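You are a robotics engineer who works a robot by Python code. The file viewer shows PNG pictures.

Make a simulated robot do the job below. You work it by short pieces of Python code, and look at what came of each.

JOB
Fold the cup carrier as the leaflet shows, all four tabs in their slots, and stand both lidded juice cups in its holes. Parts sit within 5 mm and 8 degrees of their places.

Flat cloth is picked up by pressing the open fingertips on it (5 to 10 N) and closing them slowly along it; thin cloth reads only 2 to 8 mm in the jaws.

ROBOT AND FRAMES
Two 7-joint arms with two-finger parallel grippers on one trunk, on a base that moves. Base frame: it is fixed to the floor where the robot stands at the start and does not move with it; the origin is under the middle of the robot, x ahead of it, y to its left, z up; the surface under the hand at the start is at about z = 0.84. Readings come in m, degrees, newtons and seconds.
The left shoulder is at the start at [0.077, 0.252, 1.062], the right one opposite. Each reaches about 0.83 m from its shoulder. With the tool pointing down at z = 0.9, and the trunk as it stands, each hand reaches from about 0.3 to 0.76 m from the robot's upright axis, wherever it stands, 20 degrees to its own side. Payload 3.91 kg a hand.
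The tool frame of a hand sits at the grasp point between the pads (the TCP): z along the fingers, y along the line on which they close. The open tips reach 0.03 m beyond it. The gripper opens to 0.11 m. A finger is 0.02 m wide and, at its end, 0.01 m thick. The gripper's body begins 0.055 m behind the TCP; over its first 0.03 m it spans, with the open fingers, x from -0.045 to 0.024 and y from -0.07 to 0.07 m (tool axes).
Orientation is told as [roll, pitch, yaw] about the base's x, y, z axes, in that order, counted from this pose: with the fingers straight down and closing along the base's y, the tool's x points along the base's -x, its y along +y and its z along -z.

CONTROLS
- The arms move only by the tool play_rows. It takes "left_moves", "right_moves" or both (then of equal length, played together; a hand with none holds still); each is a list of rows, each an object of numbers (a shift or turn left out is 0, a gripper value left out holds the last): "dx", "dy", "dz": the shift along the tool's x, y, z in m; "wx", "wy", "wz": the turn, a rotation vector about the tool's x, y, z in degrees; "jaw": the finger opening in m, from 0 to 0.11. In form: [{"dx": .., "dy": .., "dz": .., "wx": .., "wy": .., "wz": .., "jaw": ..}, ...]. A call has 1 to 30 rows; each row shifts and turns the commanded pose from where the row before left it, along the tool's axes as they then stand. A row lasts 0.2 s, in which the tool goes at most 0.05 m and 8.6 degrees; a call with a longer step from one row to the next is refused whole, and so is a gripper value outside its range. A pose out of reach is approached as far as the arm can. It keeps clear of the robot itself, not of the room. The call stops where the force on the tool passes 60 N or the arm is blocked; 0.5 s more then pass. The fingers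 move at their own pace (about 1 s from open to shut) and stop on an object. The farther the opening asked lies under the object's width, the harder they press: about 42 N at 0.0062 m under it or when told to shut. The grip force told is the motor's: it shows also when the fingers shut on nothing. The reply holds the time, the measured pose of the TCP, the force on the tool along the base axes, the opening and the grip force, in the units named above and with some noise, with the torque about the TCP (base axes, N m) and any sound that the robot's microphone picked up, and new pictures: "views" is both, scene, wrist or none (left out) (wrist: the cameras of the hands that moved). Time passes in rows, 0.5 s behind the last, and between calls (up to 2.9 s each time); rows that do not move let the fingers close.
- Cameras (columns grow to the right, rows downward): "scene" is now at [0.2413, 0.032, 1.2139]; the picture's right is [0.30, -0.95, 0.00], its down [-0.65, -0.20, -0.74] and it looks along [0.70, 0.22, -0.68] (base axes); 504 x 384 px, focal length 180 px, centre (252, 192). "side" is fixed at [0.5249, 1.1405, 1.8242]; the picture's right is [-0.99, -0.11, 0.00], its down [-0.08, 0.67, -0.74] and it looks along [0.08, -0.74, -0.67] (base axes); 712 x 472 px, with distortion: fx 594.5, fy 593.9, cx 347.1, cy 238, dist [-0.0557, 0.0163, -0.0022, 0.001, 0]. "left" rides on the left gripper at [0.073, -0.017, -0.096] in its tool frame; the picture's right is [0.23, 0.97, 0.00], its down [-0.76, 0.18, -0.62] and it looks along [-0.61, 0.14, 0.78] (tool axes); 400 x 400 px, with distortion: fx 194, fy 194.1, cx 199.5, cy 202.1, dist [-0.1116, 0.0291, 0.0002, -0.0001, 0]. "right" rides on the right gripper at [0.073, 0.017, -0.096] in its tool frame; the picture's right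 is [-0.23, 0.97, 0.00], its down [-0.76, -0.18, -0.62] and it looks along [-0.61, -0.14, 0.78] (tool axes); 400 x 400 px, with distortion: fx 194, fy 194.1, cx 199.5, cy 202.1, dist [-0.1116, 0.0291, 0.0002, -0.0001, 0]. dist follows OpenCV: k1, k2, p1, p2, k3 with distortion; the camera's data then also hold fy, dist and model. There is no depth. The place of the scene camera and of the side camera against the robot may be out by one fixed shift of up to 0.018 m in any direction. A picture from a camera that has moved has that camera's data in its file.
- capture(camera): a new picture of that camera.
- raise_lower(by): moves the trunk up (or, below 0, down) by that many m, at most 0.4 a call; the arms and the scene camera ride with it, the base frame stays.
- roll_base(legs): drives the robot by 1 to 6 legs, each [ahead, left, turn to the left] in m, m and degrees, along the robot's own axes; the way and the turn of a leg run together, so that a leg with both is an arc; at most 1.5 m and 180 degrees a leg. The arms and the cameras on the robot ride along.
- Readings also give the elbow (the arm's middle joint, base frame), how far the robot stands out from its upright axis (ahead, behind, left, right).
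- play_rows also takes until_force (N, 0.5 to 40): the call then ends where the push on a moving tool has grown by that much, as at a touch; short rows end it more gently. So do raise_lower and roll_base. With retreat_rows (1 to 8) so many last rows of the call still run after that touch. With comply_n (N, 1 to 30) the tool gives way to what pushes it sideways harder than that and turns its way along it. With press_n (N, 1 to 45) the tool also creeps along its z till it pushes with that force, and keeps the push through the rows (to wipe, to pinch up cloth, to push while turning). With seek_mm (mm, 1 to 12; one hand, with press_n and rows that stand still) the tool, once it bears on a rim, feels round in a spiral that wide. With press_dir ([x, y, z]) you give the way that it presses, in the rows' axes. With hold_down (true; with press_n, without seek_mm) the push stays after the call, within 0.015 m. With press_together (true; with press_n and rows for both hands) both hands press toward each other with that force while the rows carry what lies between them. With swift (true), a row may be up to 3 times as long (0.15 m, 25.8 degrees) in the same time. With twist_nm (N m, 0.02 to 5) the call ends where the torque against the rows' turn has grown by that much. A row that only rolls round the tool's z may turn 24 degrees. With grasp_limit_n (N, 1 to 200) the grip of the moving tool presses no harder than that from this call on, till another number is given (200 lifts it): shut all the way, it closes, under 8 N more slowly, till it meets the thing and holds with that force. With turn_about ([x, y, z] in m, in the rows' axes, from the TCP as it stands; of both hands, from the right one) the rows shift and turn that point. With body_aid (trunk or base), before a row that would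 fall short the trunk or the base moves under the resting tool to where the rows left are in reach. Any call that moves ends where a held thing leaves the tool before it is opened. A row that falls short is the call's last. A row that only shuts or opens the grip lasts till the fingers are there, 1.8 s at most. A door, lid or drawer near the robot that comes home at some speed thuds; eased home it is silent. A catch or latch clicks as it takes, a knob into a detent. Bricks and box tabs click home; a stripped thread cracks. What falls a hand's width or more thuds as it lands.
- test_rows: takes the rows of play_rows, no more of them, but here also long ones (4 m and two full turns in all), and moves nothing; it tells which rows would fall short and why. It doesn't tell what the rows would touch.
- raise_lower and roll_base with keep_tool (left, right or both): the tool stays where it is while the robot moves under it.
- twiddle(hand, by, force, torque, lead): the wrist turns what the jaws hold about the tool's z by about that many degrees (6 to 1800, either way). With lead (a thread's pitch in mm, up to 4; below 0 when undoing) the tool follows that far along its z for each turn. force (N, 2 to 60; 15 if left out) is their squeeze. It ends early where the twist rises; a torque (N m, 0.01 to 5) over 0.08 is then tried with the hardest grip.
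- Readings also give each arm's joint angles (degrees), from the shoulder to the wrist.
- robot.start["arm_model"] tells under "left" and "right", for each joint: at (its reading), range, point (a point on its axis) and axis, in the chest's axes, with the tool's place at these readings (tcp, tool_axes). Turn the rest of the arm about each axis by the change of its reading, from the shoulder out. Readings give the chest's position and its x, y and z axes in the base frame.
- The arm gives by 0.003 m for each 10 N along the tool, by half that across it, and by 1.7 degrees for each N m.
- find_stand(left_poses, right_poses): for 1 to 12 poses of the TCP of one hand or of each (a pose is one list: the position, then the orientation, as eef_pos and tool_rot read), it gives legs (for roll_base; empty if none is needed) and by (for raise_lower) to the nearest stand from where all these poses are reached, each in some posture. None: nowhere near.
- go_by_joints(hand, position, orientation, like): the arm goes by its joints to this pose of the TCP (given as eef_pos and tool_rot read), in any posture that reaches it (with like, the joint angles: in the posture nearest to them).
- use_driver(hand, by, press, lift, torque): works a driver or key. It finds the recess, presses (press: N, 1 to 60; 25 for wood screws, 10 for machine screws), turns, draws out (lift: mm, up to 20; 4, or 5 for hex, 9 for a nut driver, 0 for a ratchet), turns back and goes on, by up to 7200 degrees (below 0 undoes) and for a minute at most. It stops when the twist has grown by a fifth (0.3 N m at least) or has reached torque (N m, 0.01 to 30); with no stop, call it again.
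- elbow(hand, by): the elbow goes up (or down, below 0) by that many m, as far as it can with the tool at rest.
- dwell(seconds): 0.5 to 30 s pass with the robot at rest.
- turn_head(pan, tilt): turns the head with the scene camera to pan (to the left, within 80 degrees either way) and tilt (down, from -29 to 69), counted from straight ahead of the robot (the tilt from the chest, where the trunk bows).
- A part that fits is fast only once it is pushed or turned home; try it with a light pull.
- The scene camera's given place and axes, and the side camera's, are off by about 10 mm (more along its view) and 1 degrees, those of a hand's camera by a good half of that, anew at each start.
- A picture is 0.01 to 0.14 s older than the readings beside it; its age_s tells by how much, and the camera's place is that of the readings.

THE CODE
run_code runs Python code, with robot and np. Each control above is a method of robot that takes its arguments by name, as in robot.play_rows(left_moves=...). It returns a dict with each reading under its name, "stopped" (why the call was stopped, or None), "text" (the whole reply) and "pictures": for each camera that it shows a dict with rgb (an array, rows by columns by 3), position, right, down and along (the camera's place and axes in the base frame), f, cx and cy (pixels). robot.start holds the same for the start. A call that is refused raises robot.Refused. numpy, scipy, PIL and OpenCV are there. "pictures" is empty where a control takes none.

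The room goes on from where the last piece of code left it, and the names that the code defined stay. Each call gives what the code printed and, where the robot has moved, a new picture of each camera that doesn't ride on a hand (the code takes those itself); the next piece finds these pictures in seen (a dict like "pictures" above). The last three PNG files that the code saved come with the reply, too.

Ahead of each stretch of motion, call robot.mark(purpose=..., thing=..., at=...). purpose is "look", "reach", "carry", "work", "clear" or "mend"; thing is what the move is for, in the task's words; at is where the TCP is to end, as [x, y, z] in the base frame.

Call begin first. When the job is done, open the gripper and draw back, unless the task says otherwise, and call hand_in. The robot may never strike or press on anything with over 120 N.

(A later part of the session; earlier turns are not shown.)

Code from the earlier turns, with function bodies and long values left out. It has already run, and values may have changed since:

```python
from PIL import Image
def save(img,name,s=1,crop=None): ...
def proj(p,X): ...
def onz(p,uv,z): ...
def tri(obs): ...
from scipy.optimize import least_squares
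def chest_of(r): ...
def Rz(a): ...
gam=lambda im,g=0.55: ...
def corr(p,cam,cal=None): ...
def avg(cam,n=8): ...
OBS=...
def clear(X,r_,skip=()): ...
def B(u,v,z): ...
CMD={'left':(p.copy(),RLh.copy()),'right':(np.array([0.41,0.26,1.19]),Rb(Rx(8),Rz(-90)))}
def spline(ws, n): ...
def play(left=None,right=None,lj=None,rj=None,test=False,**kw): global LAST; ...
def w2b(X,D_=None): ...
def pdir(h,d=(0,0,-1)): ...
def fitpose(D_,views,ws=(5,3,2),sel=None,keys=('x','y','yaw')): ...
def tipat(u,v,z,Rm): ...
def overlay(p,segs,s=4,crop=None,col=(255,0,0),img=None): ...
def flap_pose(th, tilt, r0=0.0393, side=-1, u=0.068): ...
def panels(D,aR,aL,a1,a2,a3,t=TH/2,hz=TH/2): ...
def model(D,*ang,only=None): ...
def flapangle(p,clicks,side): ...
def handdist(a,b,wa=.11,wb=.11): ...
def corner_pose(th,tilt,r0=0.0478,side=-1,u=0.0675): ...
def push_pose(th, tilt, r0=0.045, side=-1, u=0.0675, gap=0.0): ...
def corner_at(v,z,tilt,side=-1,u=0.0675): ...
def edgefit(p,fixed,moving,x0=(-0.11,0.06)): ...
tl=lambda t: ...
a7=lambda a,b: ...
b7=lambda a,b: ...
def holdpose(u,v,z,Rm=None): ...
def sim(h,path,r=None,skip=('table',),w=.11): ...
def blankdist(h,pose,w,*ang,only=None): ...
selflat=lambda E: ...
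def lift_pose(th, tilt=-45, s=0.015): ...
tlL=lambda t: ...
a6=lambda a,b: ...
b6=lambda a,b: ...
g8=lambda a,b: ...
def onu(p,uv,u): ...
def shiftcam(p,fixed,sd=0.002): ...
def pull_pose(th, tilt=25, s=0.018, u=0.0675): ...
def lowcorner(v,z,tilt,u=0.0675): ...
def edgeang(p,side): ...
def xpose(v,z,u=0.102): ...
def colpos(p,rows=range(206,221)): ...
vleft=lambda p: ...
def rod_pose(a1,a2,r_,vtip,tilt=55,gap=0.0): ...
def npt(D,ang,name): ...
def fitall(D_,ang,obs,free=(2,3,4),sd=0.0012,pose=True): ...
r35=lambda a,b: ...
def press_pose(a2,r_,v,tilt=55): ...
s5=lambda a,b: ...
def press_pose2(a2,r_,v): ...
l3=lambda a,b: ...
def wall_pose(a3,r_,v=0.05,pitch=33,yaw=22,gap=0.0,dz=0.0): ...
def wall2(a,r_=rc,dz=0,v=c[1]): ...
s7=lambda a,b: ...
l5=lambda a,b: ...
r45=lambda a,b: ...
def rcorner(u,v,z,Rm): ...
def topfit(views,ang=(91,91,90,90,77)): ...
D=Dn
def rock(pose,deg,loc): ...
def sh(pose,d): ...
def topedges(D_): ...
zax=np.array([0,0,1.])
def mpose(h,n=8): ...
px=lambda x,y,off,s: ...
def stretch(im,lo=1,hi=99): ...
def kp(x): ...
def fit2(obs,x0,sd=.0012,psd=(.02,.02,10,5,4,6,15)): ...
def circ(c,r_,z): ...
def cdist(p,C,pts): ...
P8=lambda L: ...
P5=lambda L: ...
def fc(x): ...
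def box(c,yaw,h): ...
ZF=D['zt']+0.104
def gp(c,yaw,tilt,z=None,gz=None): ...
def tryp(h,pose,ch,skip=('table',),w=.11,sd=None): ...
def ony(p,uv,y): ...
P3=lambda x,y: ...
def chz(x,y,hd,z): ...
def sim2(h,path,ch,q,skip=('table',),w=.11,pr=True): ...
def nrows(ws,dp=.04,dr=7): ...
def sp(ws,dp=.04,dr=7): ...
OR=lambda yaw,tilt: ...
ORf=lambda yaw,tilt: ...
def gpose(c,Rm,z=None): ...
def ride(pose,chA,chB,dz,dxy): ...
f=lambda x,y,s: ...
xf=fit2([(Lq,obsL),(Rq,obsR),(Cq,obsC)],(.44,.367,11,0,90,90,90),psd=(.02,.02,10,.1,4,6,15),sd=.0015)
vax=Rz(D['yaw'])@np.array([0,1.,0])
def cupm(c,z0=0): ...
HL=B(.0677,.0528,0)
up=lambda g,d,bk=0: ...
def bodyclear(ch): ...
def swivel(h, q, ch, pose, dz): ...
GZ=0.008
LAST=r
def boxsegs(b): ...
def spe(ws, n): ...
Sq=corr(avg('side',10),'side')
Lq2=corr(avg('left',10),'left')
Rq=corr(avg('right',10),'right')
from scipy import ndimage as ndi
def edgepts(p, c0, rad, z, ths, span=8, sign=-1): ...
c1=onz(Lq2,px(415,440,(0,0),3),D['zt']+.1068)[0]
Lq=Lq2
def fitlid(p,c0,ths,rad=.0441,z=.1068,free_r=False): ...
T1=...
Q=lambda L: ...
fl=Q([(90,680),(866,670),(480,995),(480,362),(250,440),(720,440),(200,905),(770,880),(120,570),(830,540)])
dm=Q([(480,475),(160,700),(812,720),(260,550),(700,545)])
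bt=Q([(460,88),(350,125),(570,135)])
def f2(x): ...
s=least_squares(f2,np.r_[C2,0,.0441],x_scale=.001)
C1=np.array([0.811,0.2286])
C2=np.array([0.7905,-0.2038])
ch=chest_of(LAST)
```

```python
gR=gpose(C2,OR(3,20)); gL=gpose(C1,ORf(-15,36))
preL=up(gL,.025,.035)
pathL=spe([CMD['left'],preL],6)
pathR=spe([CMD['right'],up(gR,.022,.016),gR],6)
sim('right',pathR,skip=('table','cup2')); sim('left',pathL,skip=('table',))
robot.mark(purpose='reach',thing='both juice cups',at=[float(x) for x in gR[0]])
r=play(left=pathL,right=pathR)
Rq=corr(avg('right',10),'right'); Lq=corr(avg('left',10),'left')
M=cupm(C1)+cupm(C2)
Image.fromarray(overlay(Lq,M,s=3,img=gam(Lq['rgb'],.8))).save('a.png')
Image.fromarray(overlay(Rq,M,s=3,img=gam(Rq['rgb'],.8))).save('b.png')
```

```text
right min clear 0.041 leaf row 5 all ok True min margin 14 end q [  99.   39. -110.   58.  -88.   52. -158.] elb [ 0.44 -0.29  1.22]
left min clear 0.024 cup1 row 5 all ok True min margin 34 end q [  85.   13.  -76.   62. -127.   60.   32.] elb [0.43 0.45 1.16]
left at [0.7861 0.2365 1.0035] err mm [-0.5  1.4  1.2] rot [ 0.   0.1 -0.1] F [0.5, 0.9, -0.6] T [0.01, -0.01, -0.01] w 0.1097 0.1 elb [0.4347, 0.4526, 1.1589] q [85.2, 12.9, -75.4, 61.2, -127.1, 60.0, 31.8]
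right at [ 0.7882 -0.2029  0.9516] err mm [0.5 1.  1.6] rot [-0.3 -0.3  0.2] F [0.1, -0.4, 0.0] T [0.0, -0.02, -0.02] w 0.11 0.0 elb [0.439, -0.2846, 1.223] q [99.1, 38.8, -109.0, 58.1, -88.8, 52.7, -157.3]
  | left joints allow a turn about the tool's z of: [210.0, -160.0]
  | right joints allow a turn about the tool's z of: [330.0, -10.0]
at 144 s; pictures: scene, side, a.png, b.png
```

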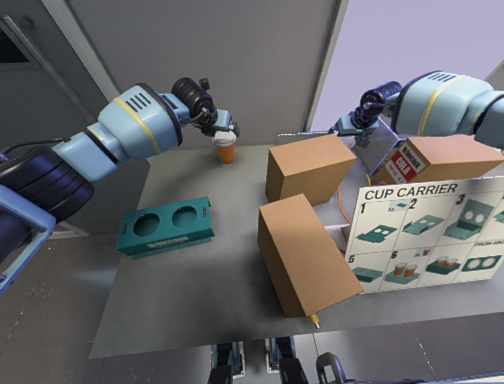

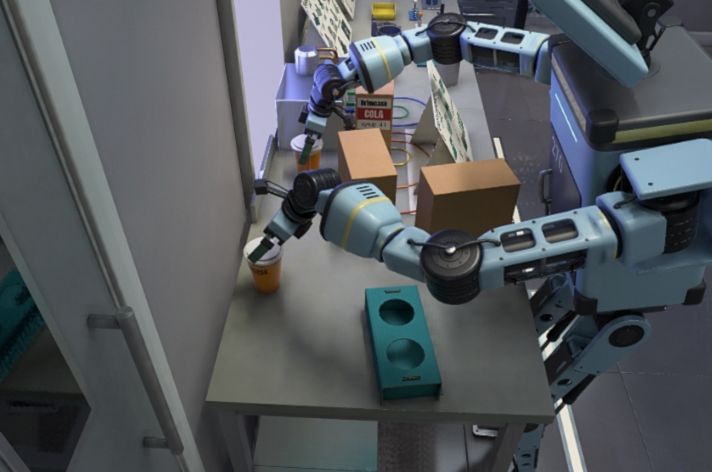

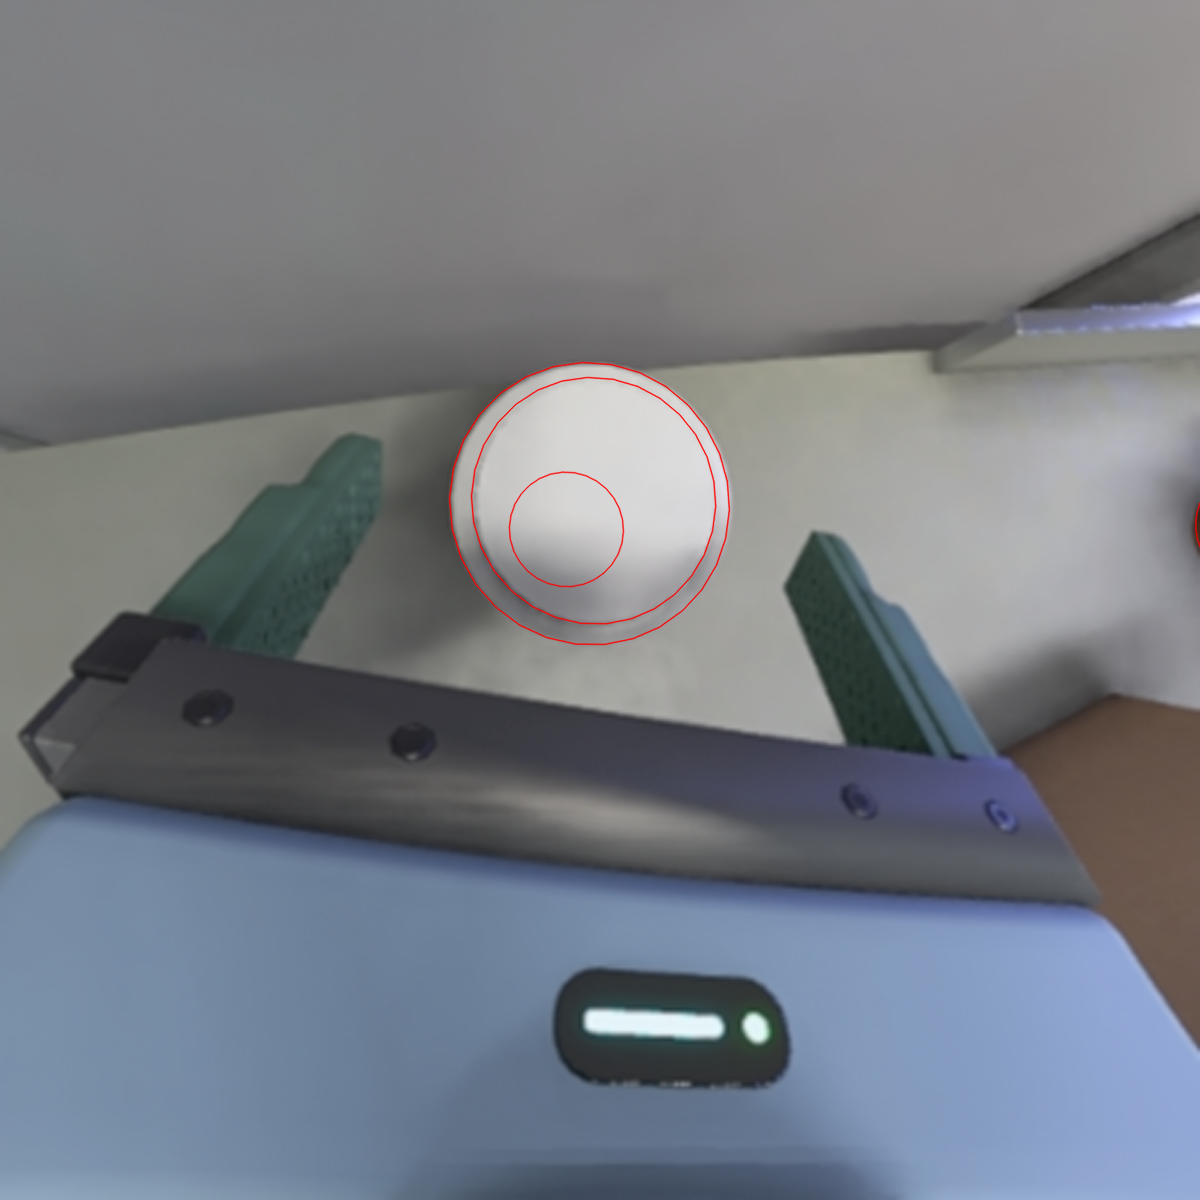

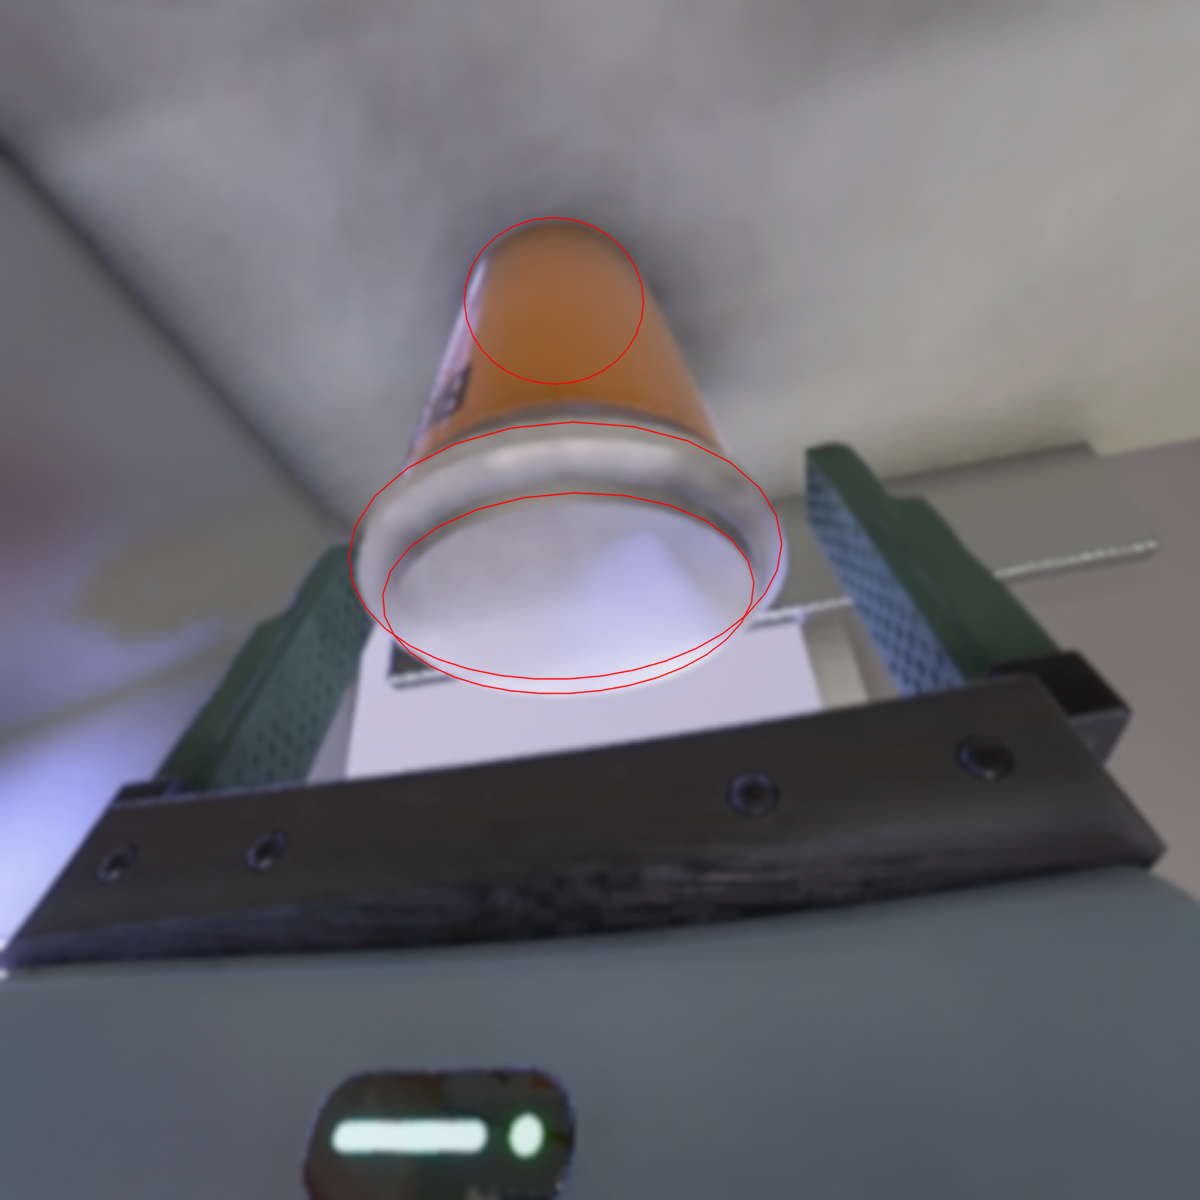

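```python
pathL=spe([CMD['left'],up(gL,.008,.018),gL],5)+[gL,gL]
pathR=[CMD['right']]*7
robot.mark(purpose='reach',thing='both juice cups',at=[float(x) for x in gL[0]])
r=play(left=pathL,right=pathR,lj={6:0.0},rj={6:0.0},grasp_limit_n=14)
Rq=corr(avg('right',10),'right'); Lq=corr(avg('left',10),'left')
M=cupm(C1)+cupm(C2)
Image.fromarray(overlay(Lq,M,s=3,img=gam(Lq['rgb'],.8))).save('a.png')
Image.fromarray(overlay(Rq,M,s=3,img=gam(Rq['rgb'],.8))).save('b.png')
Sq=corr(avg('side',10),'side'); save(gam(Sq['rgb'],.8),'c.png',5,(220,90,380,305))
```

```text
left at [0.8067 0.2333 0.9479] err mm [ 0.2  3.5 -1. ] rot [ 0.   0.1 -0.2] F [-0.6, -0.4, -0.4] T [0.0, 0.0, -0.05] w 0.0863 12.3 elb [0.4327, 0.4128, 1.1401] q [82.2, 6.4, -75.9, 46.6, -126.5, 51.7, 25.4]
right at [ 0.7885 -0.2041  0.951 ] err mm [ 0.7 -0.1  1. ] rot [-0.3 -0.2  0.1] F [-0.1, 0.2, 0.3] T [-0.02, 0.05, -0.01] w 0.0867 11.7 elb [0.4378, -0.2883, 1.222] q [99.0, 39.0, -109.0, 58.2, -88.8, 52.6, -157.3]
  | left_mean force: [0.08, -0.29, -0.03]
  | right_mean force: [0.05, 0.18, 0.2]
  | left joints allow a turn about the tool's z of: [200.0, -160.0]
  | right joints allow a turn about the tool's z of: [330.0, -10.0]
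at 148 s; pictures: scene, side, a.png, b.png, c.png
```

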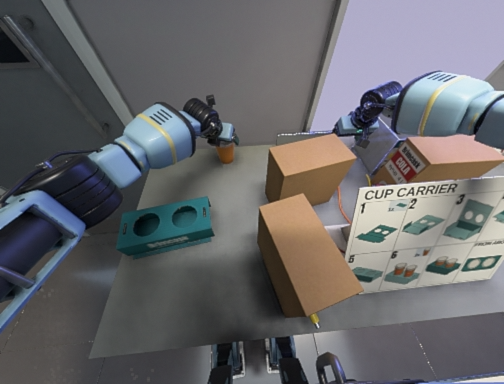

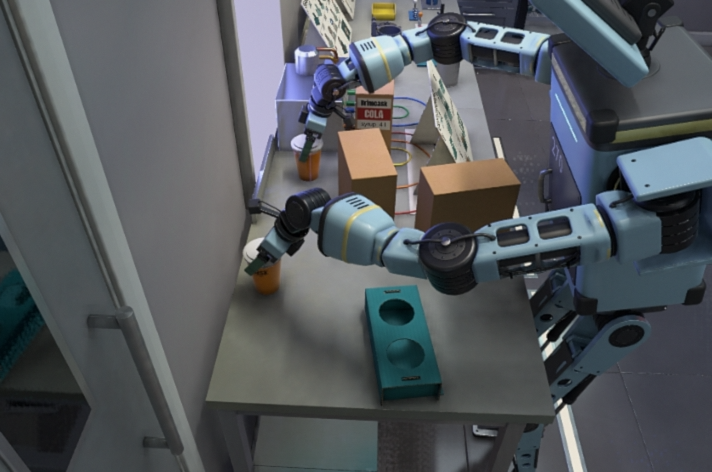

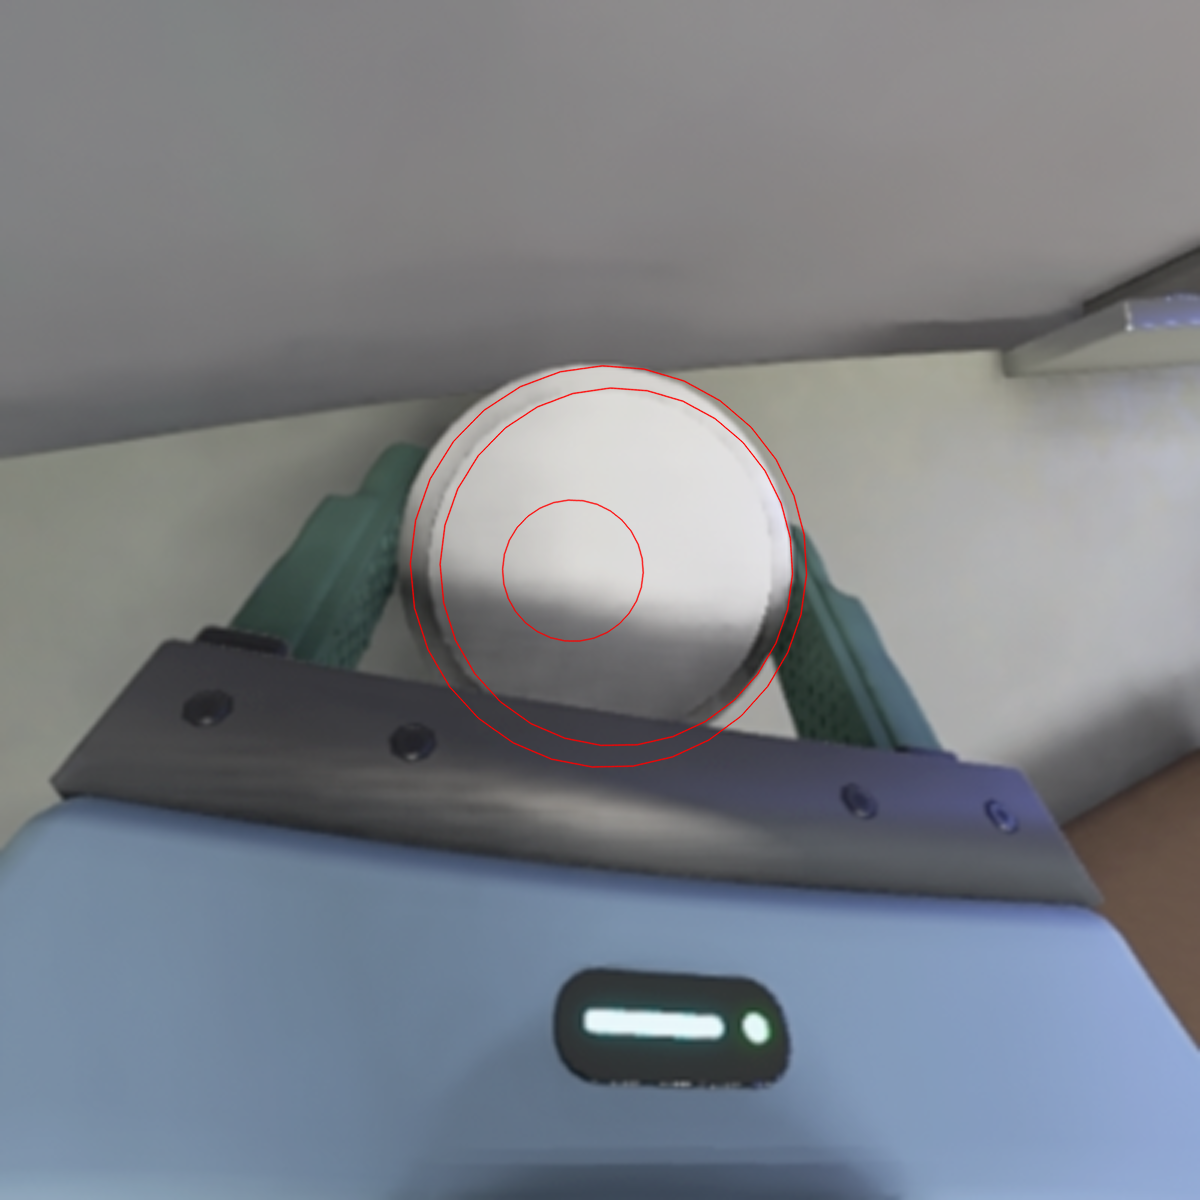

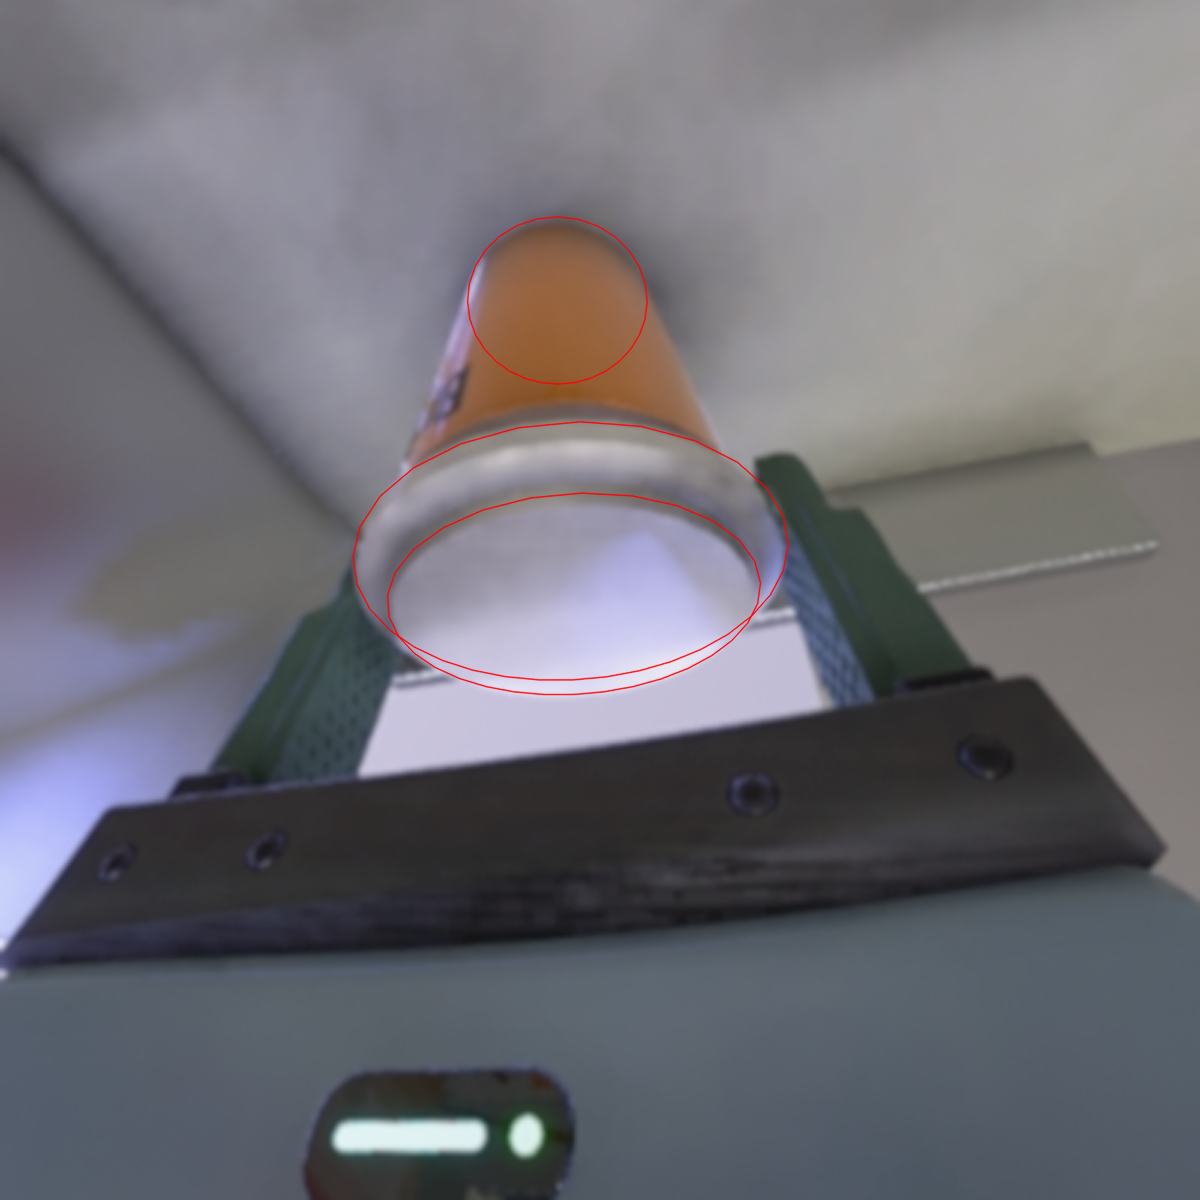

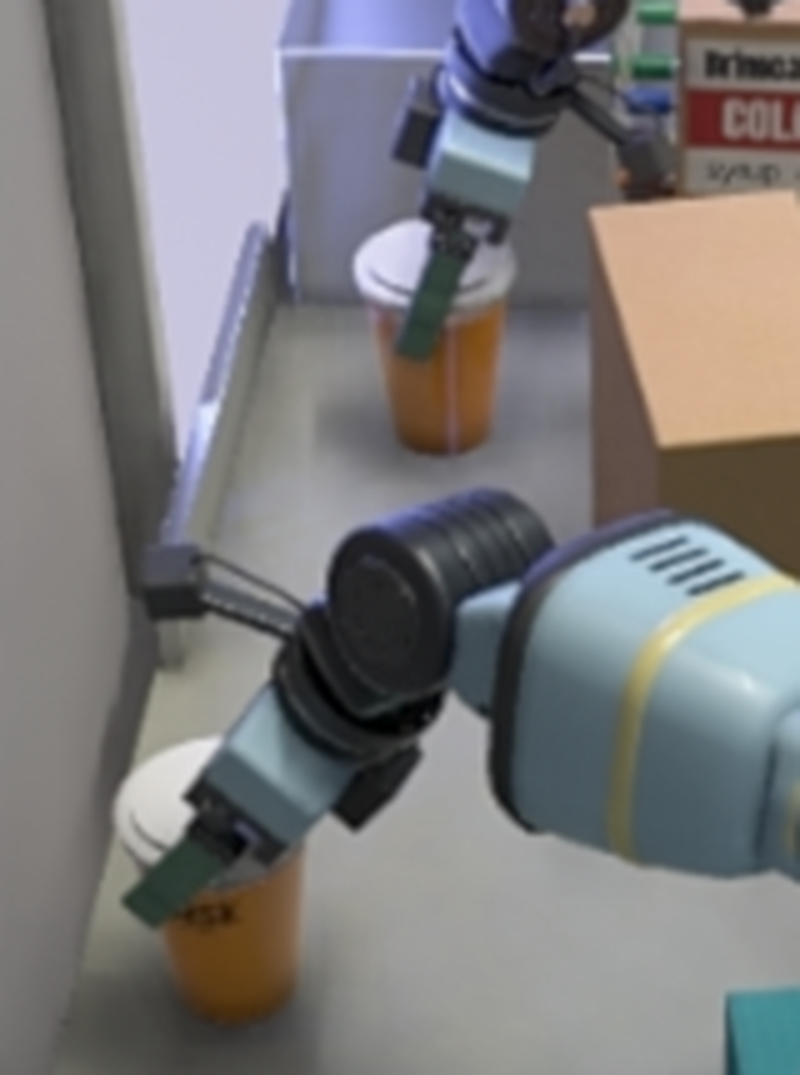

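```python
GL0=mpose('left'); GR0=mpose('right'); Lg=Lq; Rg=Rq
gL=CMD['left']; gR=CMD['right']
eL=gpose(HL,ORf(-55,36),ZF+.003); aboveL=up(eL,.085)
l1=up(gL,.035,.004); r1=up(gR,.035)
pathL=spe([l1,(np.array([.775,.25,1.035]),ORf(-20,36)),(np.array([.63,.35,1.06]),ORf(-37,36)),(aboveL[0]+[.02,-.012,.012],ORf(-53,36)),aboveL],17)
waitR=(np.array([.715,-.02,1.195]),OR(25,20))
pathR=spe([r1,up(gR,.15),(np.array([.775,-.16,1.185]),OR(8,20)),waitR],17)
sim('left',[l1]+pathL,skip=('table','cup1'),w=.087); sim('right',[r1]+pathR,skip=('table','cup2'),w=.087)
def cupclear(path,skip):
    out=[]
    for p_,R_ in path:
        c=p_+R_[:,2]*GZ; X=np.array([c+[r_*np.cos(a),r_*np.sin(a),dz] for r_,dz in((.044,0),(.036,-.05),(.028,-.104)) for a in np.linspace(0,6.28,16)])
        out.append(clear(X,np.zeros(len(X)),skip=skip))
    return min(out)
OBS['carrier']=box(B(.067,0,.0325),D['yaw'],(.057,.1243,.0325))
print(cupclear(pathL,('table','cup1','cup2')),cupclear(pathR,('table','cup1','cup2')))
print(np.round([np.linalg.norm(a[0]-b[0]) for a,b in zip(pathL[:-1],pathL[1:])],3))
robot.mark(purpose='carry',thing='both juice cups',at=[float(x) for x in eL[0]])
r=play(left=spe([gL,l1],4),right=spe([gR,r1],4))
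ok=(not r['stopped']) and r['left_force'][2]<-1.2 and r['right_force'][2]<-1.2 and min(r['left_gripper_width'],r['right_gripper_width'])>.083
print('ok',ok)
if ok:
    r=play(left=pathL,right=pathR)
Rq=corr(avg('right',10),'right'); Lq=corr(avg('left',10),'left'); Sq=corr(avg('side',10),'side'); Cq=corr(avg('scene',10),'scene')
M=model(D,90,90,*xf[4:7],only=('top',))
Image.fromarray(overlay(Lq,M,s=3,img=gam(Lq['rgb'],.8))).save('a.png')
save(gam(Rq['rgb'],.8),'b.png',2)
save(gam(Cq['rgb'],.7),'c.png',5,(60,100,260,290))
```

```text
left min clear 0.042 wall row 0 all ok True min margin 18 end q [ 72.  80. -68. 126. -89.  52. -17.] elb [0.18 0.71 1.21]
right min clear 0.044 box2 row 0 all ok True min margin 12 end q [ 123.   34. -101.   81.  -81.   75. -155.] elb [ 0.44 -0.26  1.35]
(np.float64(0.023000000000000215), 'carrier') (np.float64(0.04307935074255), 'box2')
[0.02  0.02  0.018 0.024 0.026 0.03  0.031 0.03  0.029 0.029 0.027 0.027 0.022 0.022 0.017 0.017]
left at [0.8044 0.2325 0.9861] err mm [ 0.2  2.1 -1.1] rot [-0.1  0.2 -0.2] F [0.1, 0.5, -4.5] T [0.02, 0.02, 0.02] w 0.0863 11.8 elb [0.4375, 0.4264, 1.1546] q [85.0, 8.7, -75.2, 52.1, -125.9, 56.5, 27.3]
right at [ 0.787  -0.2041  0.9862] err mm [-0.8 -0.2  1.2] rot [-0.3 -0.2  0.1] F [-0.2, 0.4, -3.3] T [-0.02, -0.02, -0.03] w 0.0867 12.0 elb [0.4331, -0.2972, 1.239] q [102.8, 40.7, -108.4, 61.6, -89.1, 56.3, -156.3]
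  | left joints allow a turn about the tool's z of: [200.0, -160.0]
  | right joints allow a turn about the tool's z of: [330.0, -10.0]
ok True
left at [0.4898 0.4374 1.0365] err mm [-0.2  0.4 -0.4] rot [-0.1  0.   0.2] F [-0.3, 0.1, -3.7] T [0.03, 0.01, -0.03] w 0.0863 12.6 elb [0.1776, 0.7091, 1.2105] q [71.3, 79.9, -67.1, 126.3, -88.8, 52.4, -16.5]
right at [ 0.7145 -0.0197  1.1956] err mm [-0.5  0.3  0.6] rot [-0.2  0.1  0.1] F [0.8, 0.1, -3.3] T [0.01, 0.0, 0.0] w 0.0867 11.6 elb [0.4334, -0.2618, 1.3459] q [123.6, 33.9, -101.6, 81.3, -80.9, 75.7, -154.2]
  | left joints allow a turn about the tool's z of: [150.0, -180.0]
  | right joints allow a turn about the tool's z of: [340.0, -10.0]
at 154 s; pictures: scene, side, a.png, b.png, c.png
```

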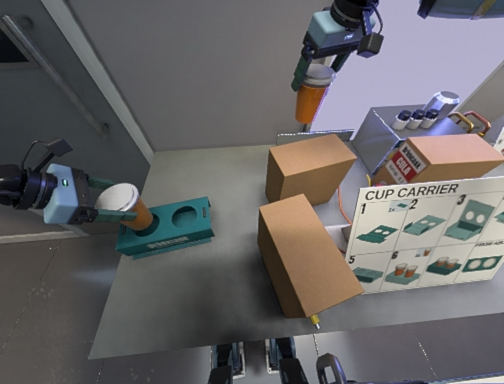

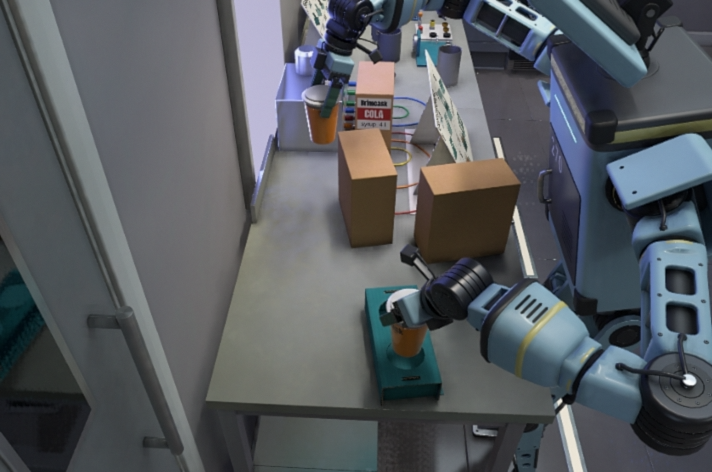

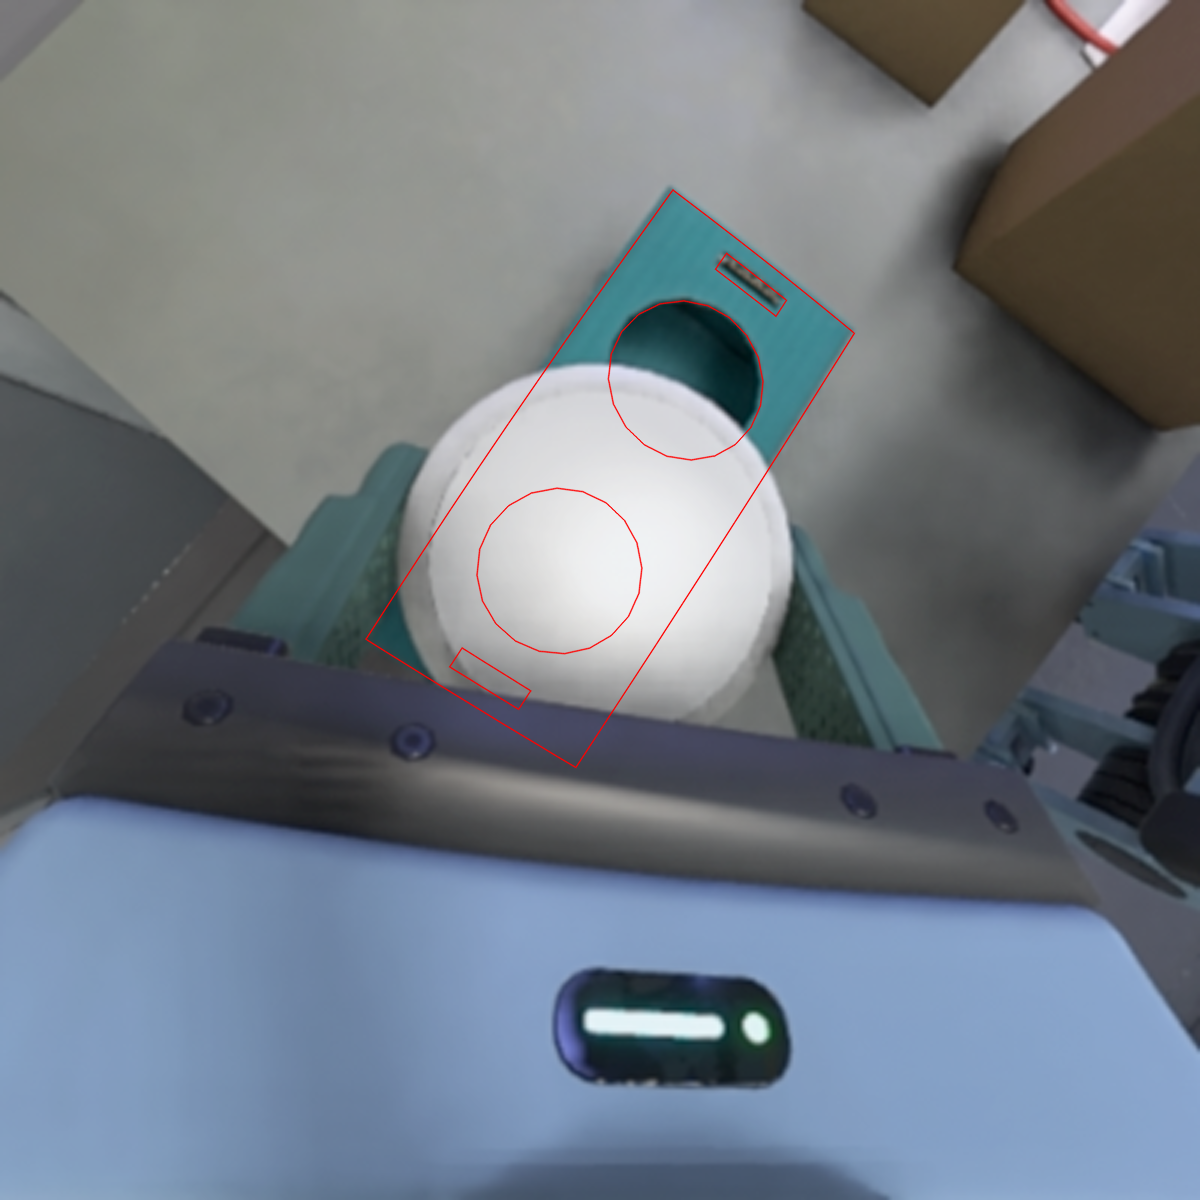

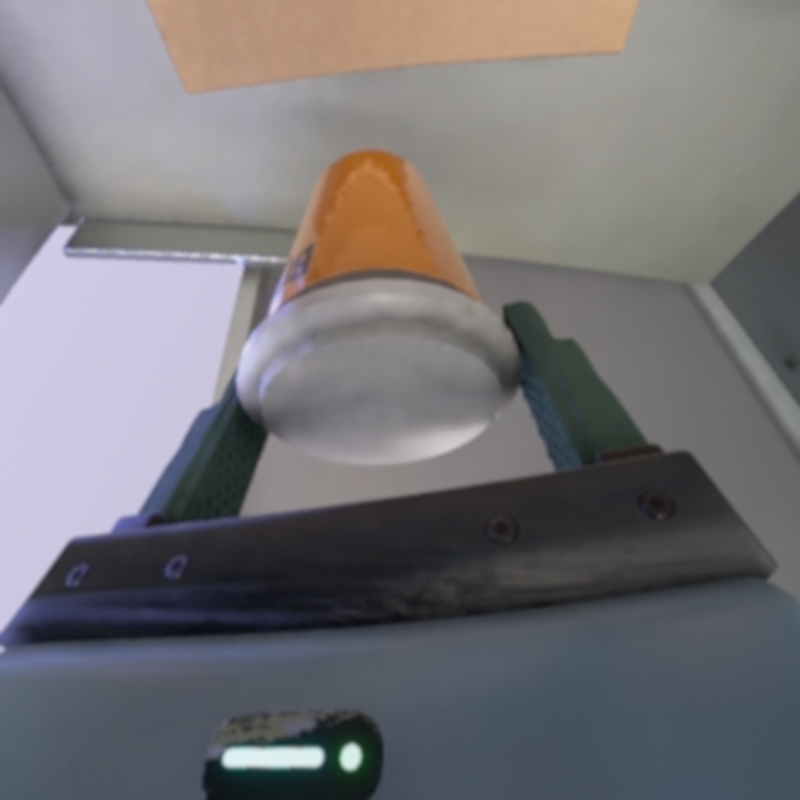

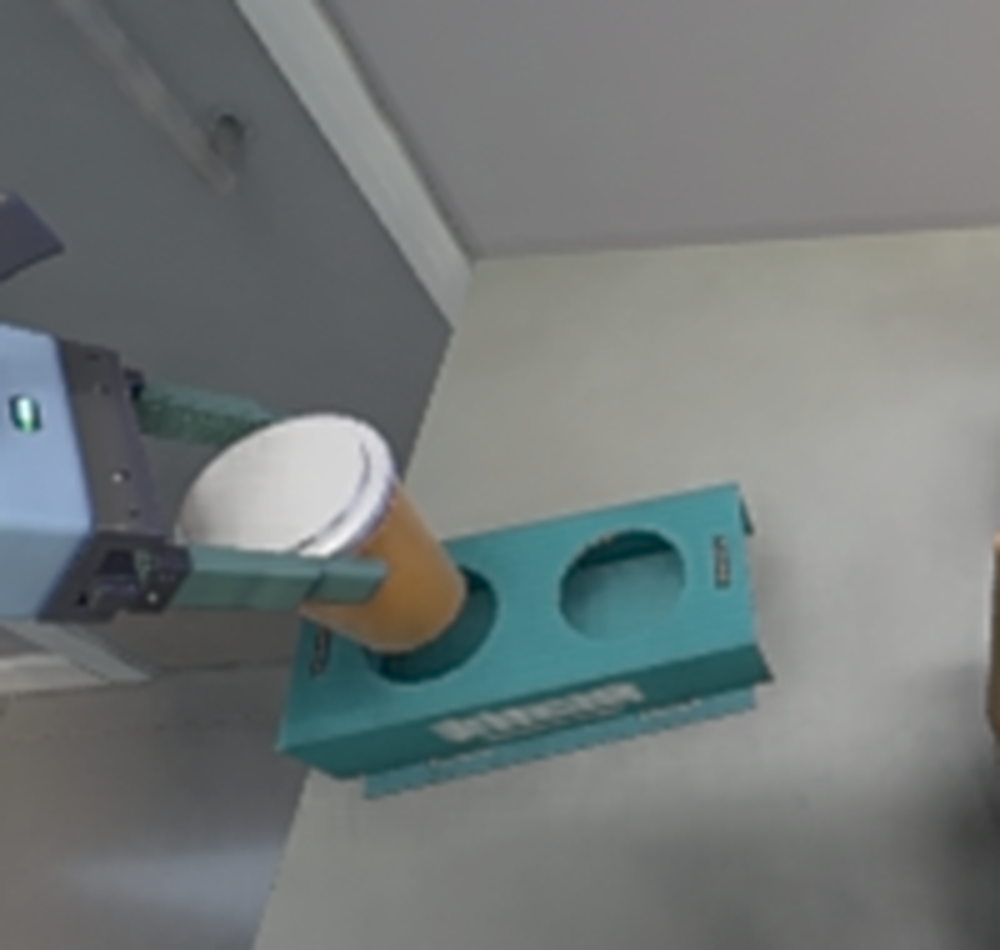

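```python
PL=mpose('left'); lift=PL[0][2]-GL0[0][2]; print('lift',lift)
cc=PL[0]+PL[1][:,2]*GZ
T=[t for t in np.radians(np.arange(0,360,10)) if (lambda q:q[1]<175)(proj(Lq,np.array([cc[0]+.0435*np.cos(t),cc[1]+.0435*np.sin(t),D['zt']+.1068+lift])))]
xl=fitlid(Lq,cc,T,rad=.0435,z=.1068+lift,free_r=True)
zt_=D['zt']+.063
cs=[onz(Lq,px(x,y,(0,0),3),zt_)[0] for x,y in((670,186),(856,332),(365,640))]
print([w2b(c).round(4) for c in cs]); print('lid in carrier frame',w2b(np.r_[xl[:2],0]),'nominal',w2b(cc))
M=model(D,90,90,*xf[4:7],only=('top',))+cupm(xl,lift)
Image.fromarray(overlay(Cq,M,s=8,crop=(90,170,220,270),img=gam(Cq['rgb'],.7))).save('a.png')
Image.fromarray(overlay(Sq,M,s=8,crop=(350,275,460,405),img=gam(Sq['rgb'],.7))).save('b.png')
```

```text
lift 0.08860414694219232
[0.4929 0.4326 0.0434] rms 0.09
[array([ 0.1241, -0.1237,  0.063 ]), array([ 0.0126, -0.1233,  0.063 ]), array([0.1222, 0.1244, 0.063 ])]
lid in carrier frame [ 0.0678  0.0523 -0.8385] nominal [0.0676 0.0532 0.1916]
at 154 s; pictures: a.png, b.png
```

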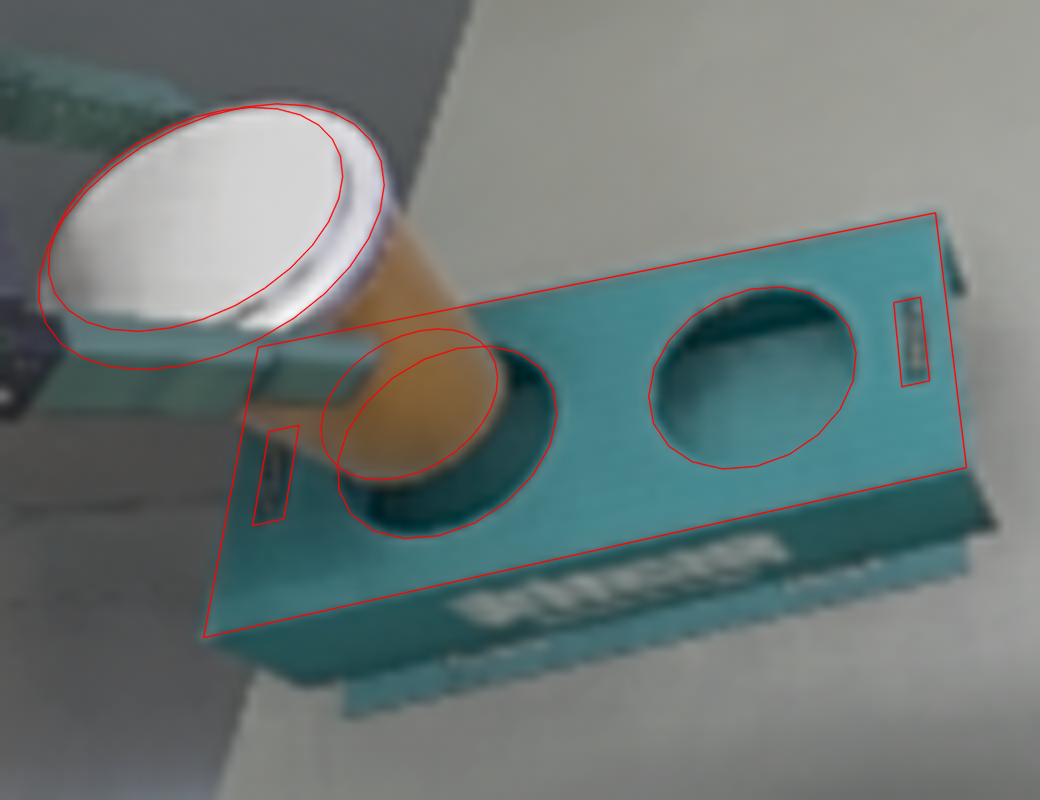

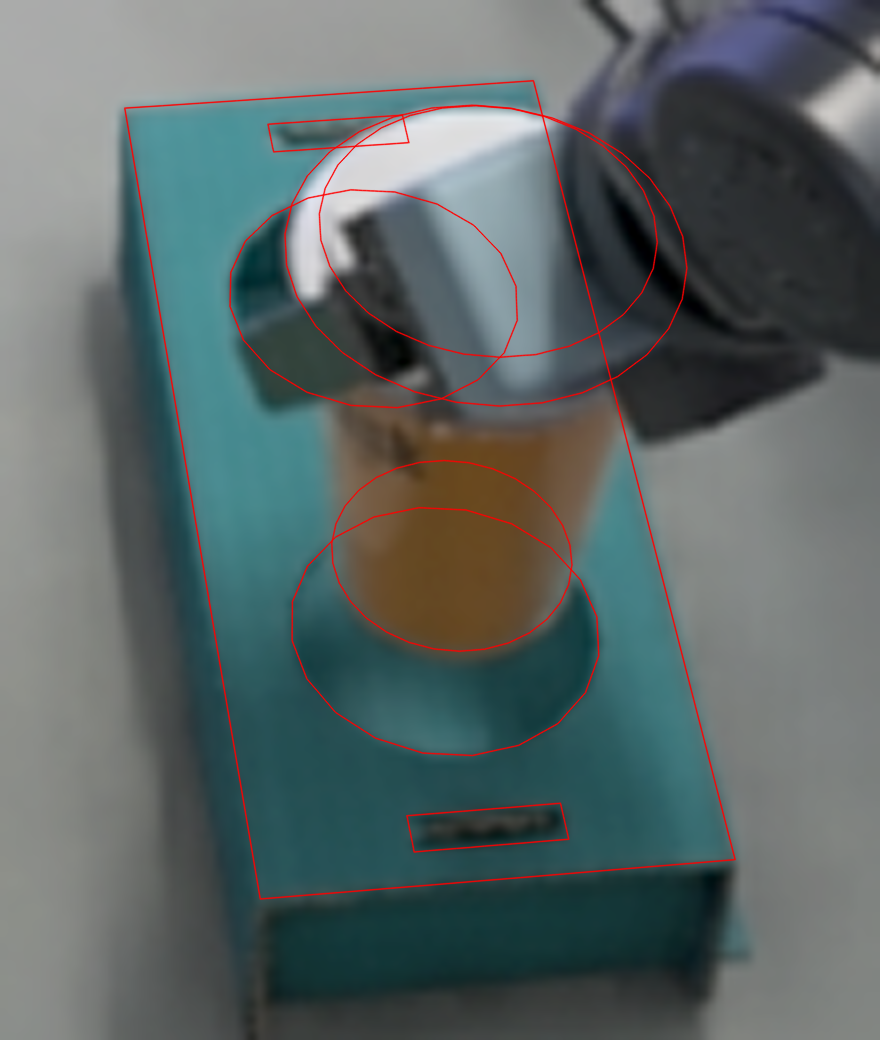

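```python
p0=CMD['left']; dv=vax*.0005
a=sh(p0,-zax*.070+dv)
robot.mark(purpose='carry',thing='juice cup 1',at=[float(x) for x in eL[0]])
r=play(left=spe([p0,a],6))
if not r['stopped'] and r['left_force'][2]<-1.5:
    r=play(left=[sh(a,-zax*d) for d in (.004,.008,.011,.014,.017,.020)],until_force=3.2)
PL=mpose('left'); print('height above grasp',PL[0][2]-GL0[0][2])
Lq=corr(avg('left',10),'left'); Sq=corr(avg('side',10),'side'); Cq=corr(avg('scene',10),'scene')
M=model(D,90,90,*xf[4:7],only=('top',))+cupm(HL,.003)
Image.fromarray(overlay(Cq,M,s=8,crop=(90,170,220,270),img=gam(Cq['rgb'],.7))).save('a.png')
Image.fromarray(overlay(Sq,M,s=8,crop=(350,275,460,405),img=gam(Sq['rgb'],.7))).save('b.png')
Image.fromarray(overlay(Lq,M,s=3,img=gam(Lq['rgb'],.8))).save('c.png')
```

```text
left at [0.4884 0.4384 0.9667] err mm [-1.5  0.9 -0.2] rot [0.  0.  0.3] F [-0.4, 0.9, -4.0] T [-0.01, 0.03, 0.0] w 0.0863 11.9 elb [0.1818, 0.7063, 1.1889] q [63.8, 77.3, -71.2, 122.5, -95.8, 44.2, -18.6]
  | left joints allow a turn about the tool's z of: [150.0, -190.0]
left at [0.4877 0.4388 0.9516] err mm [-2.2  1.4  4.6] rot [0.  0.2 0.3] F [-0.1, -0.3, -1.9] T [0.03, 0.0, 0.03] w 0.0863 11.9 elb [0.1839, 0.7066, 1.1836] q [62.1, 76.6, -71.9, 121.4, -97.1, 42.4, -19.1]
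  | left joints allow a turn about the tool's z of: [150.0, -190.0]
  | stopped in row 6 (left hand): the force on the tool changed by as much as was asked; the commanded pose now lies on the row's line, as far along as the tool got
height above grasp 0.003622066832979276
at 157 s; pictures: scene, side, a.png, b.png, c.png
```

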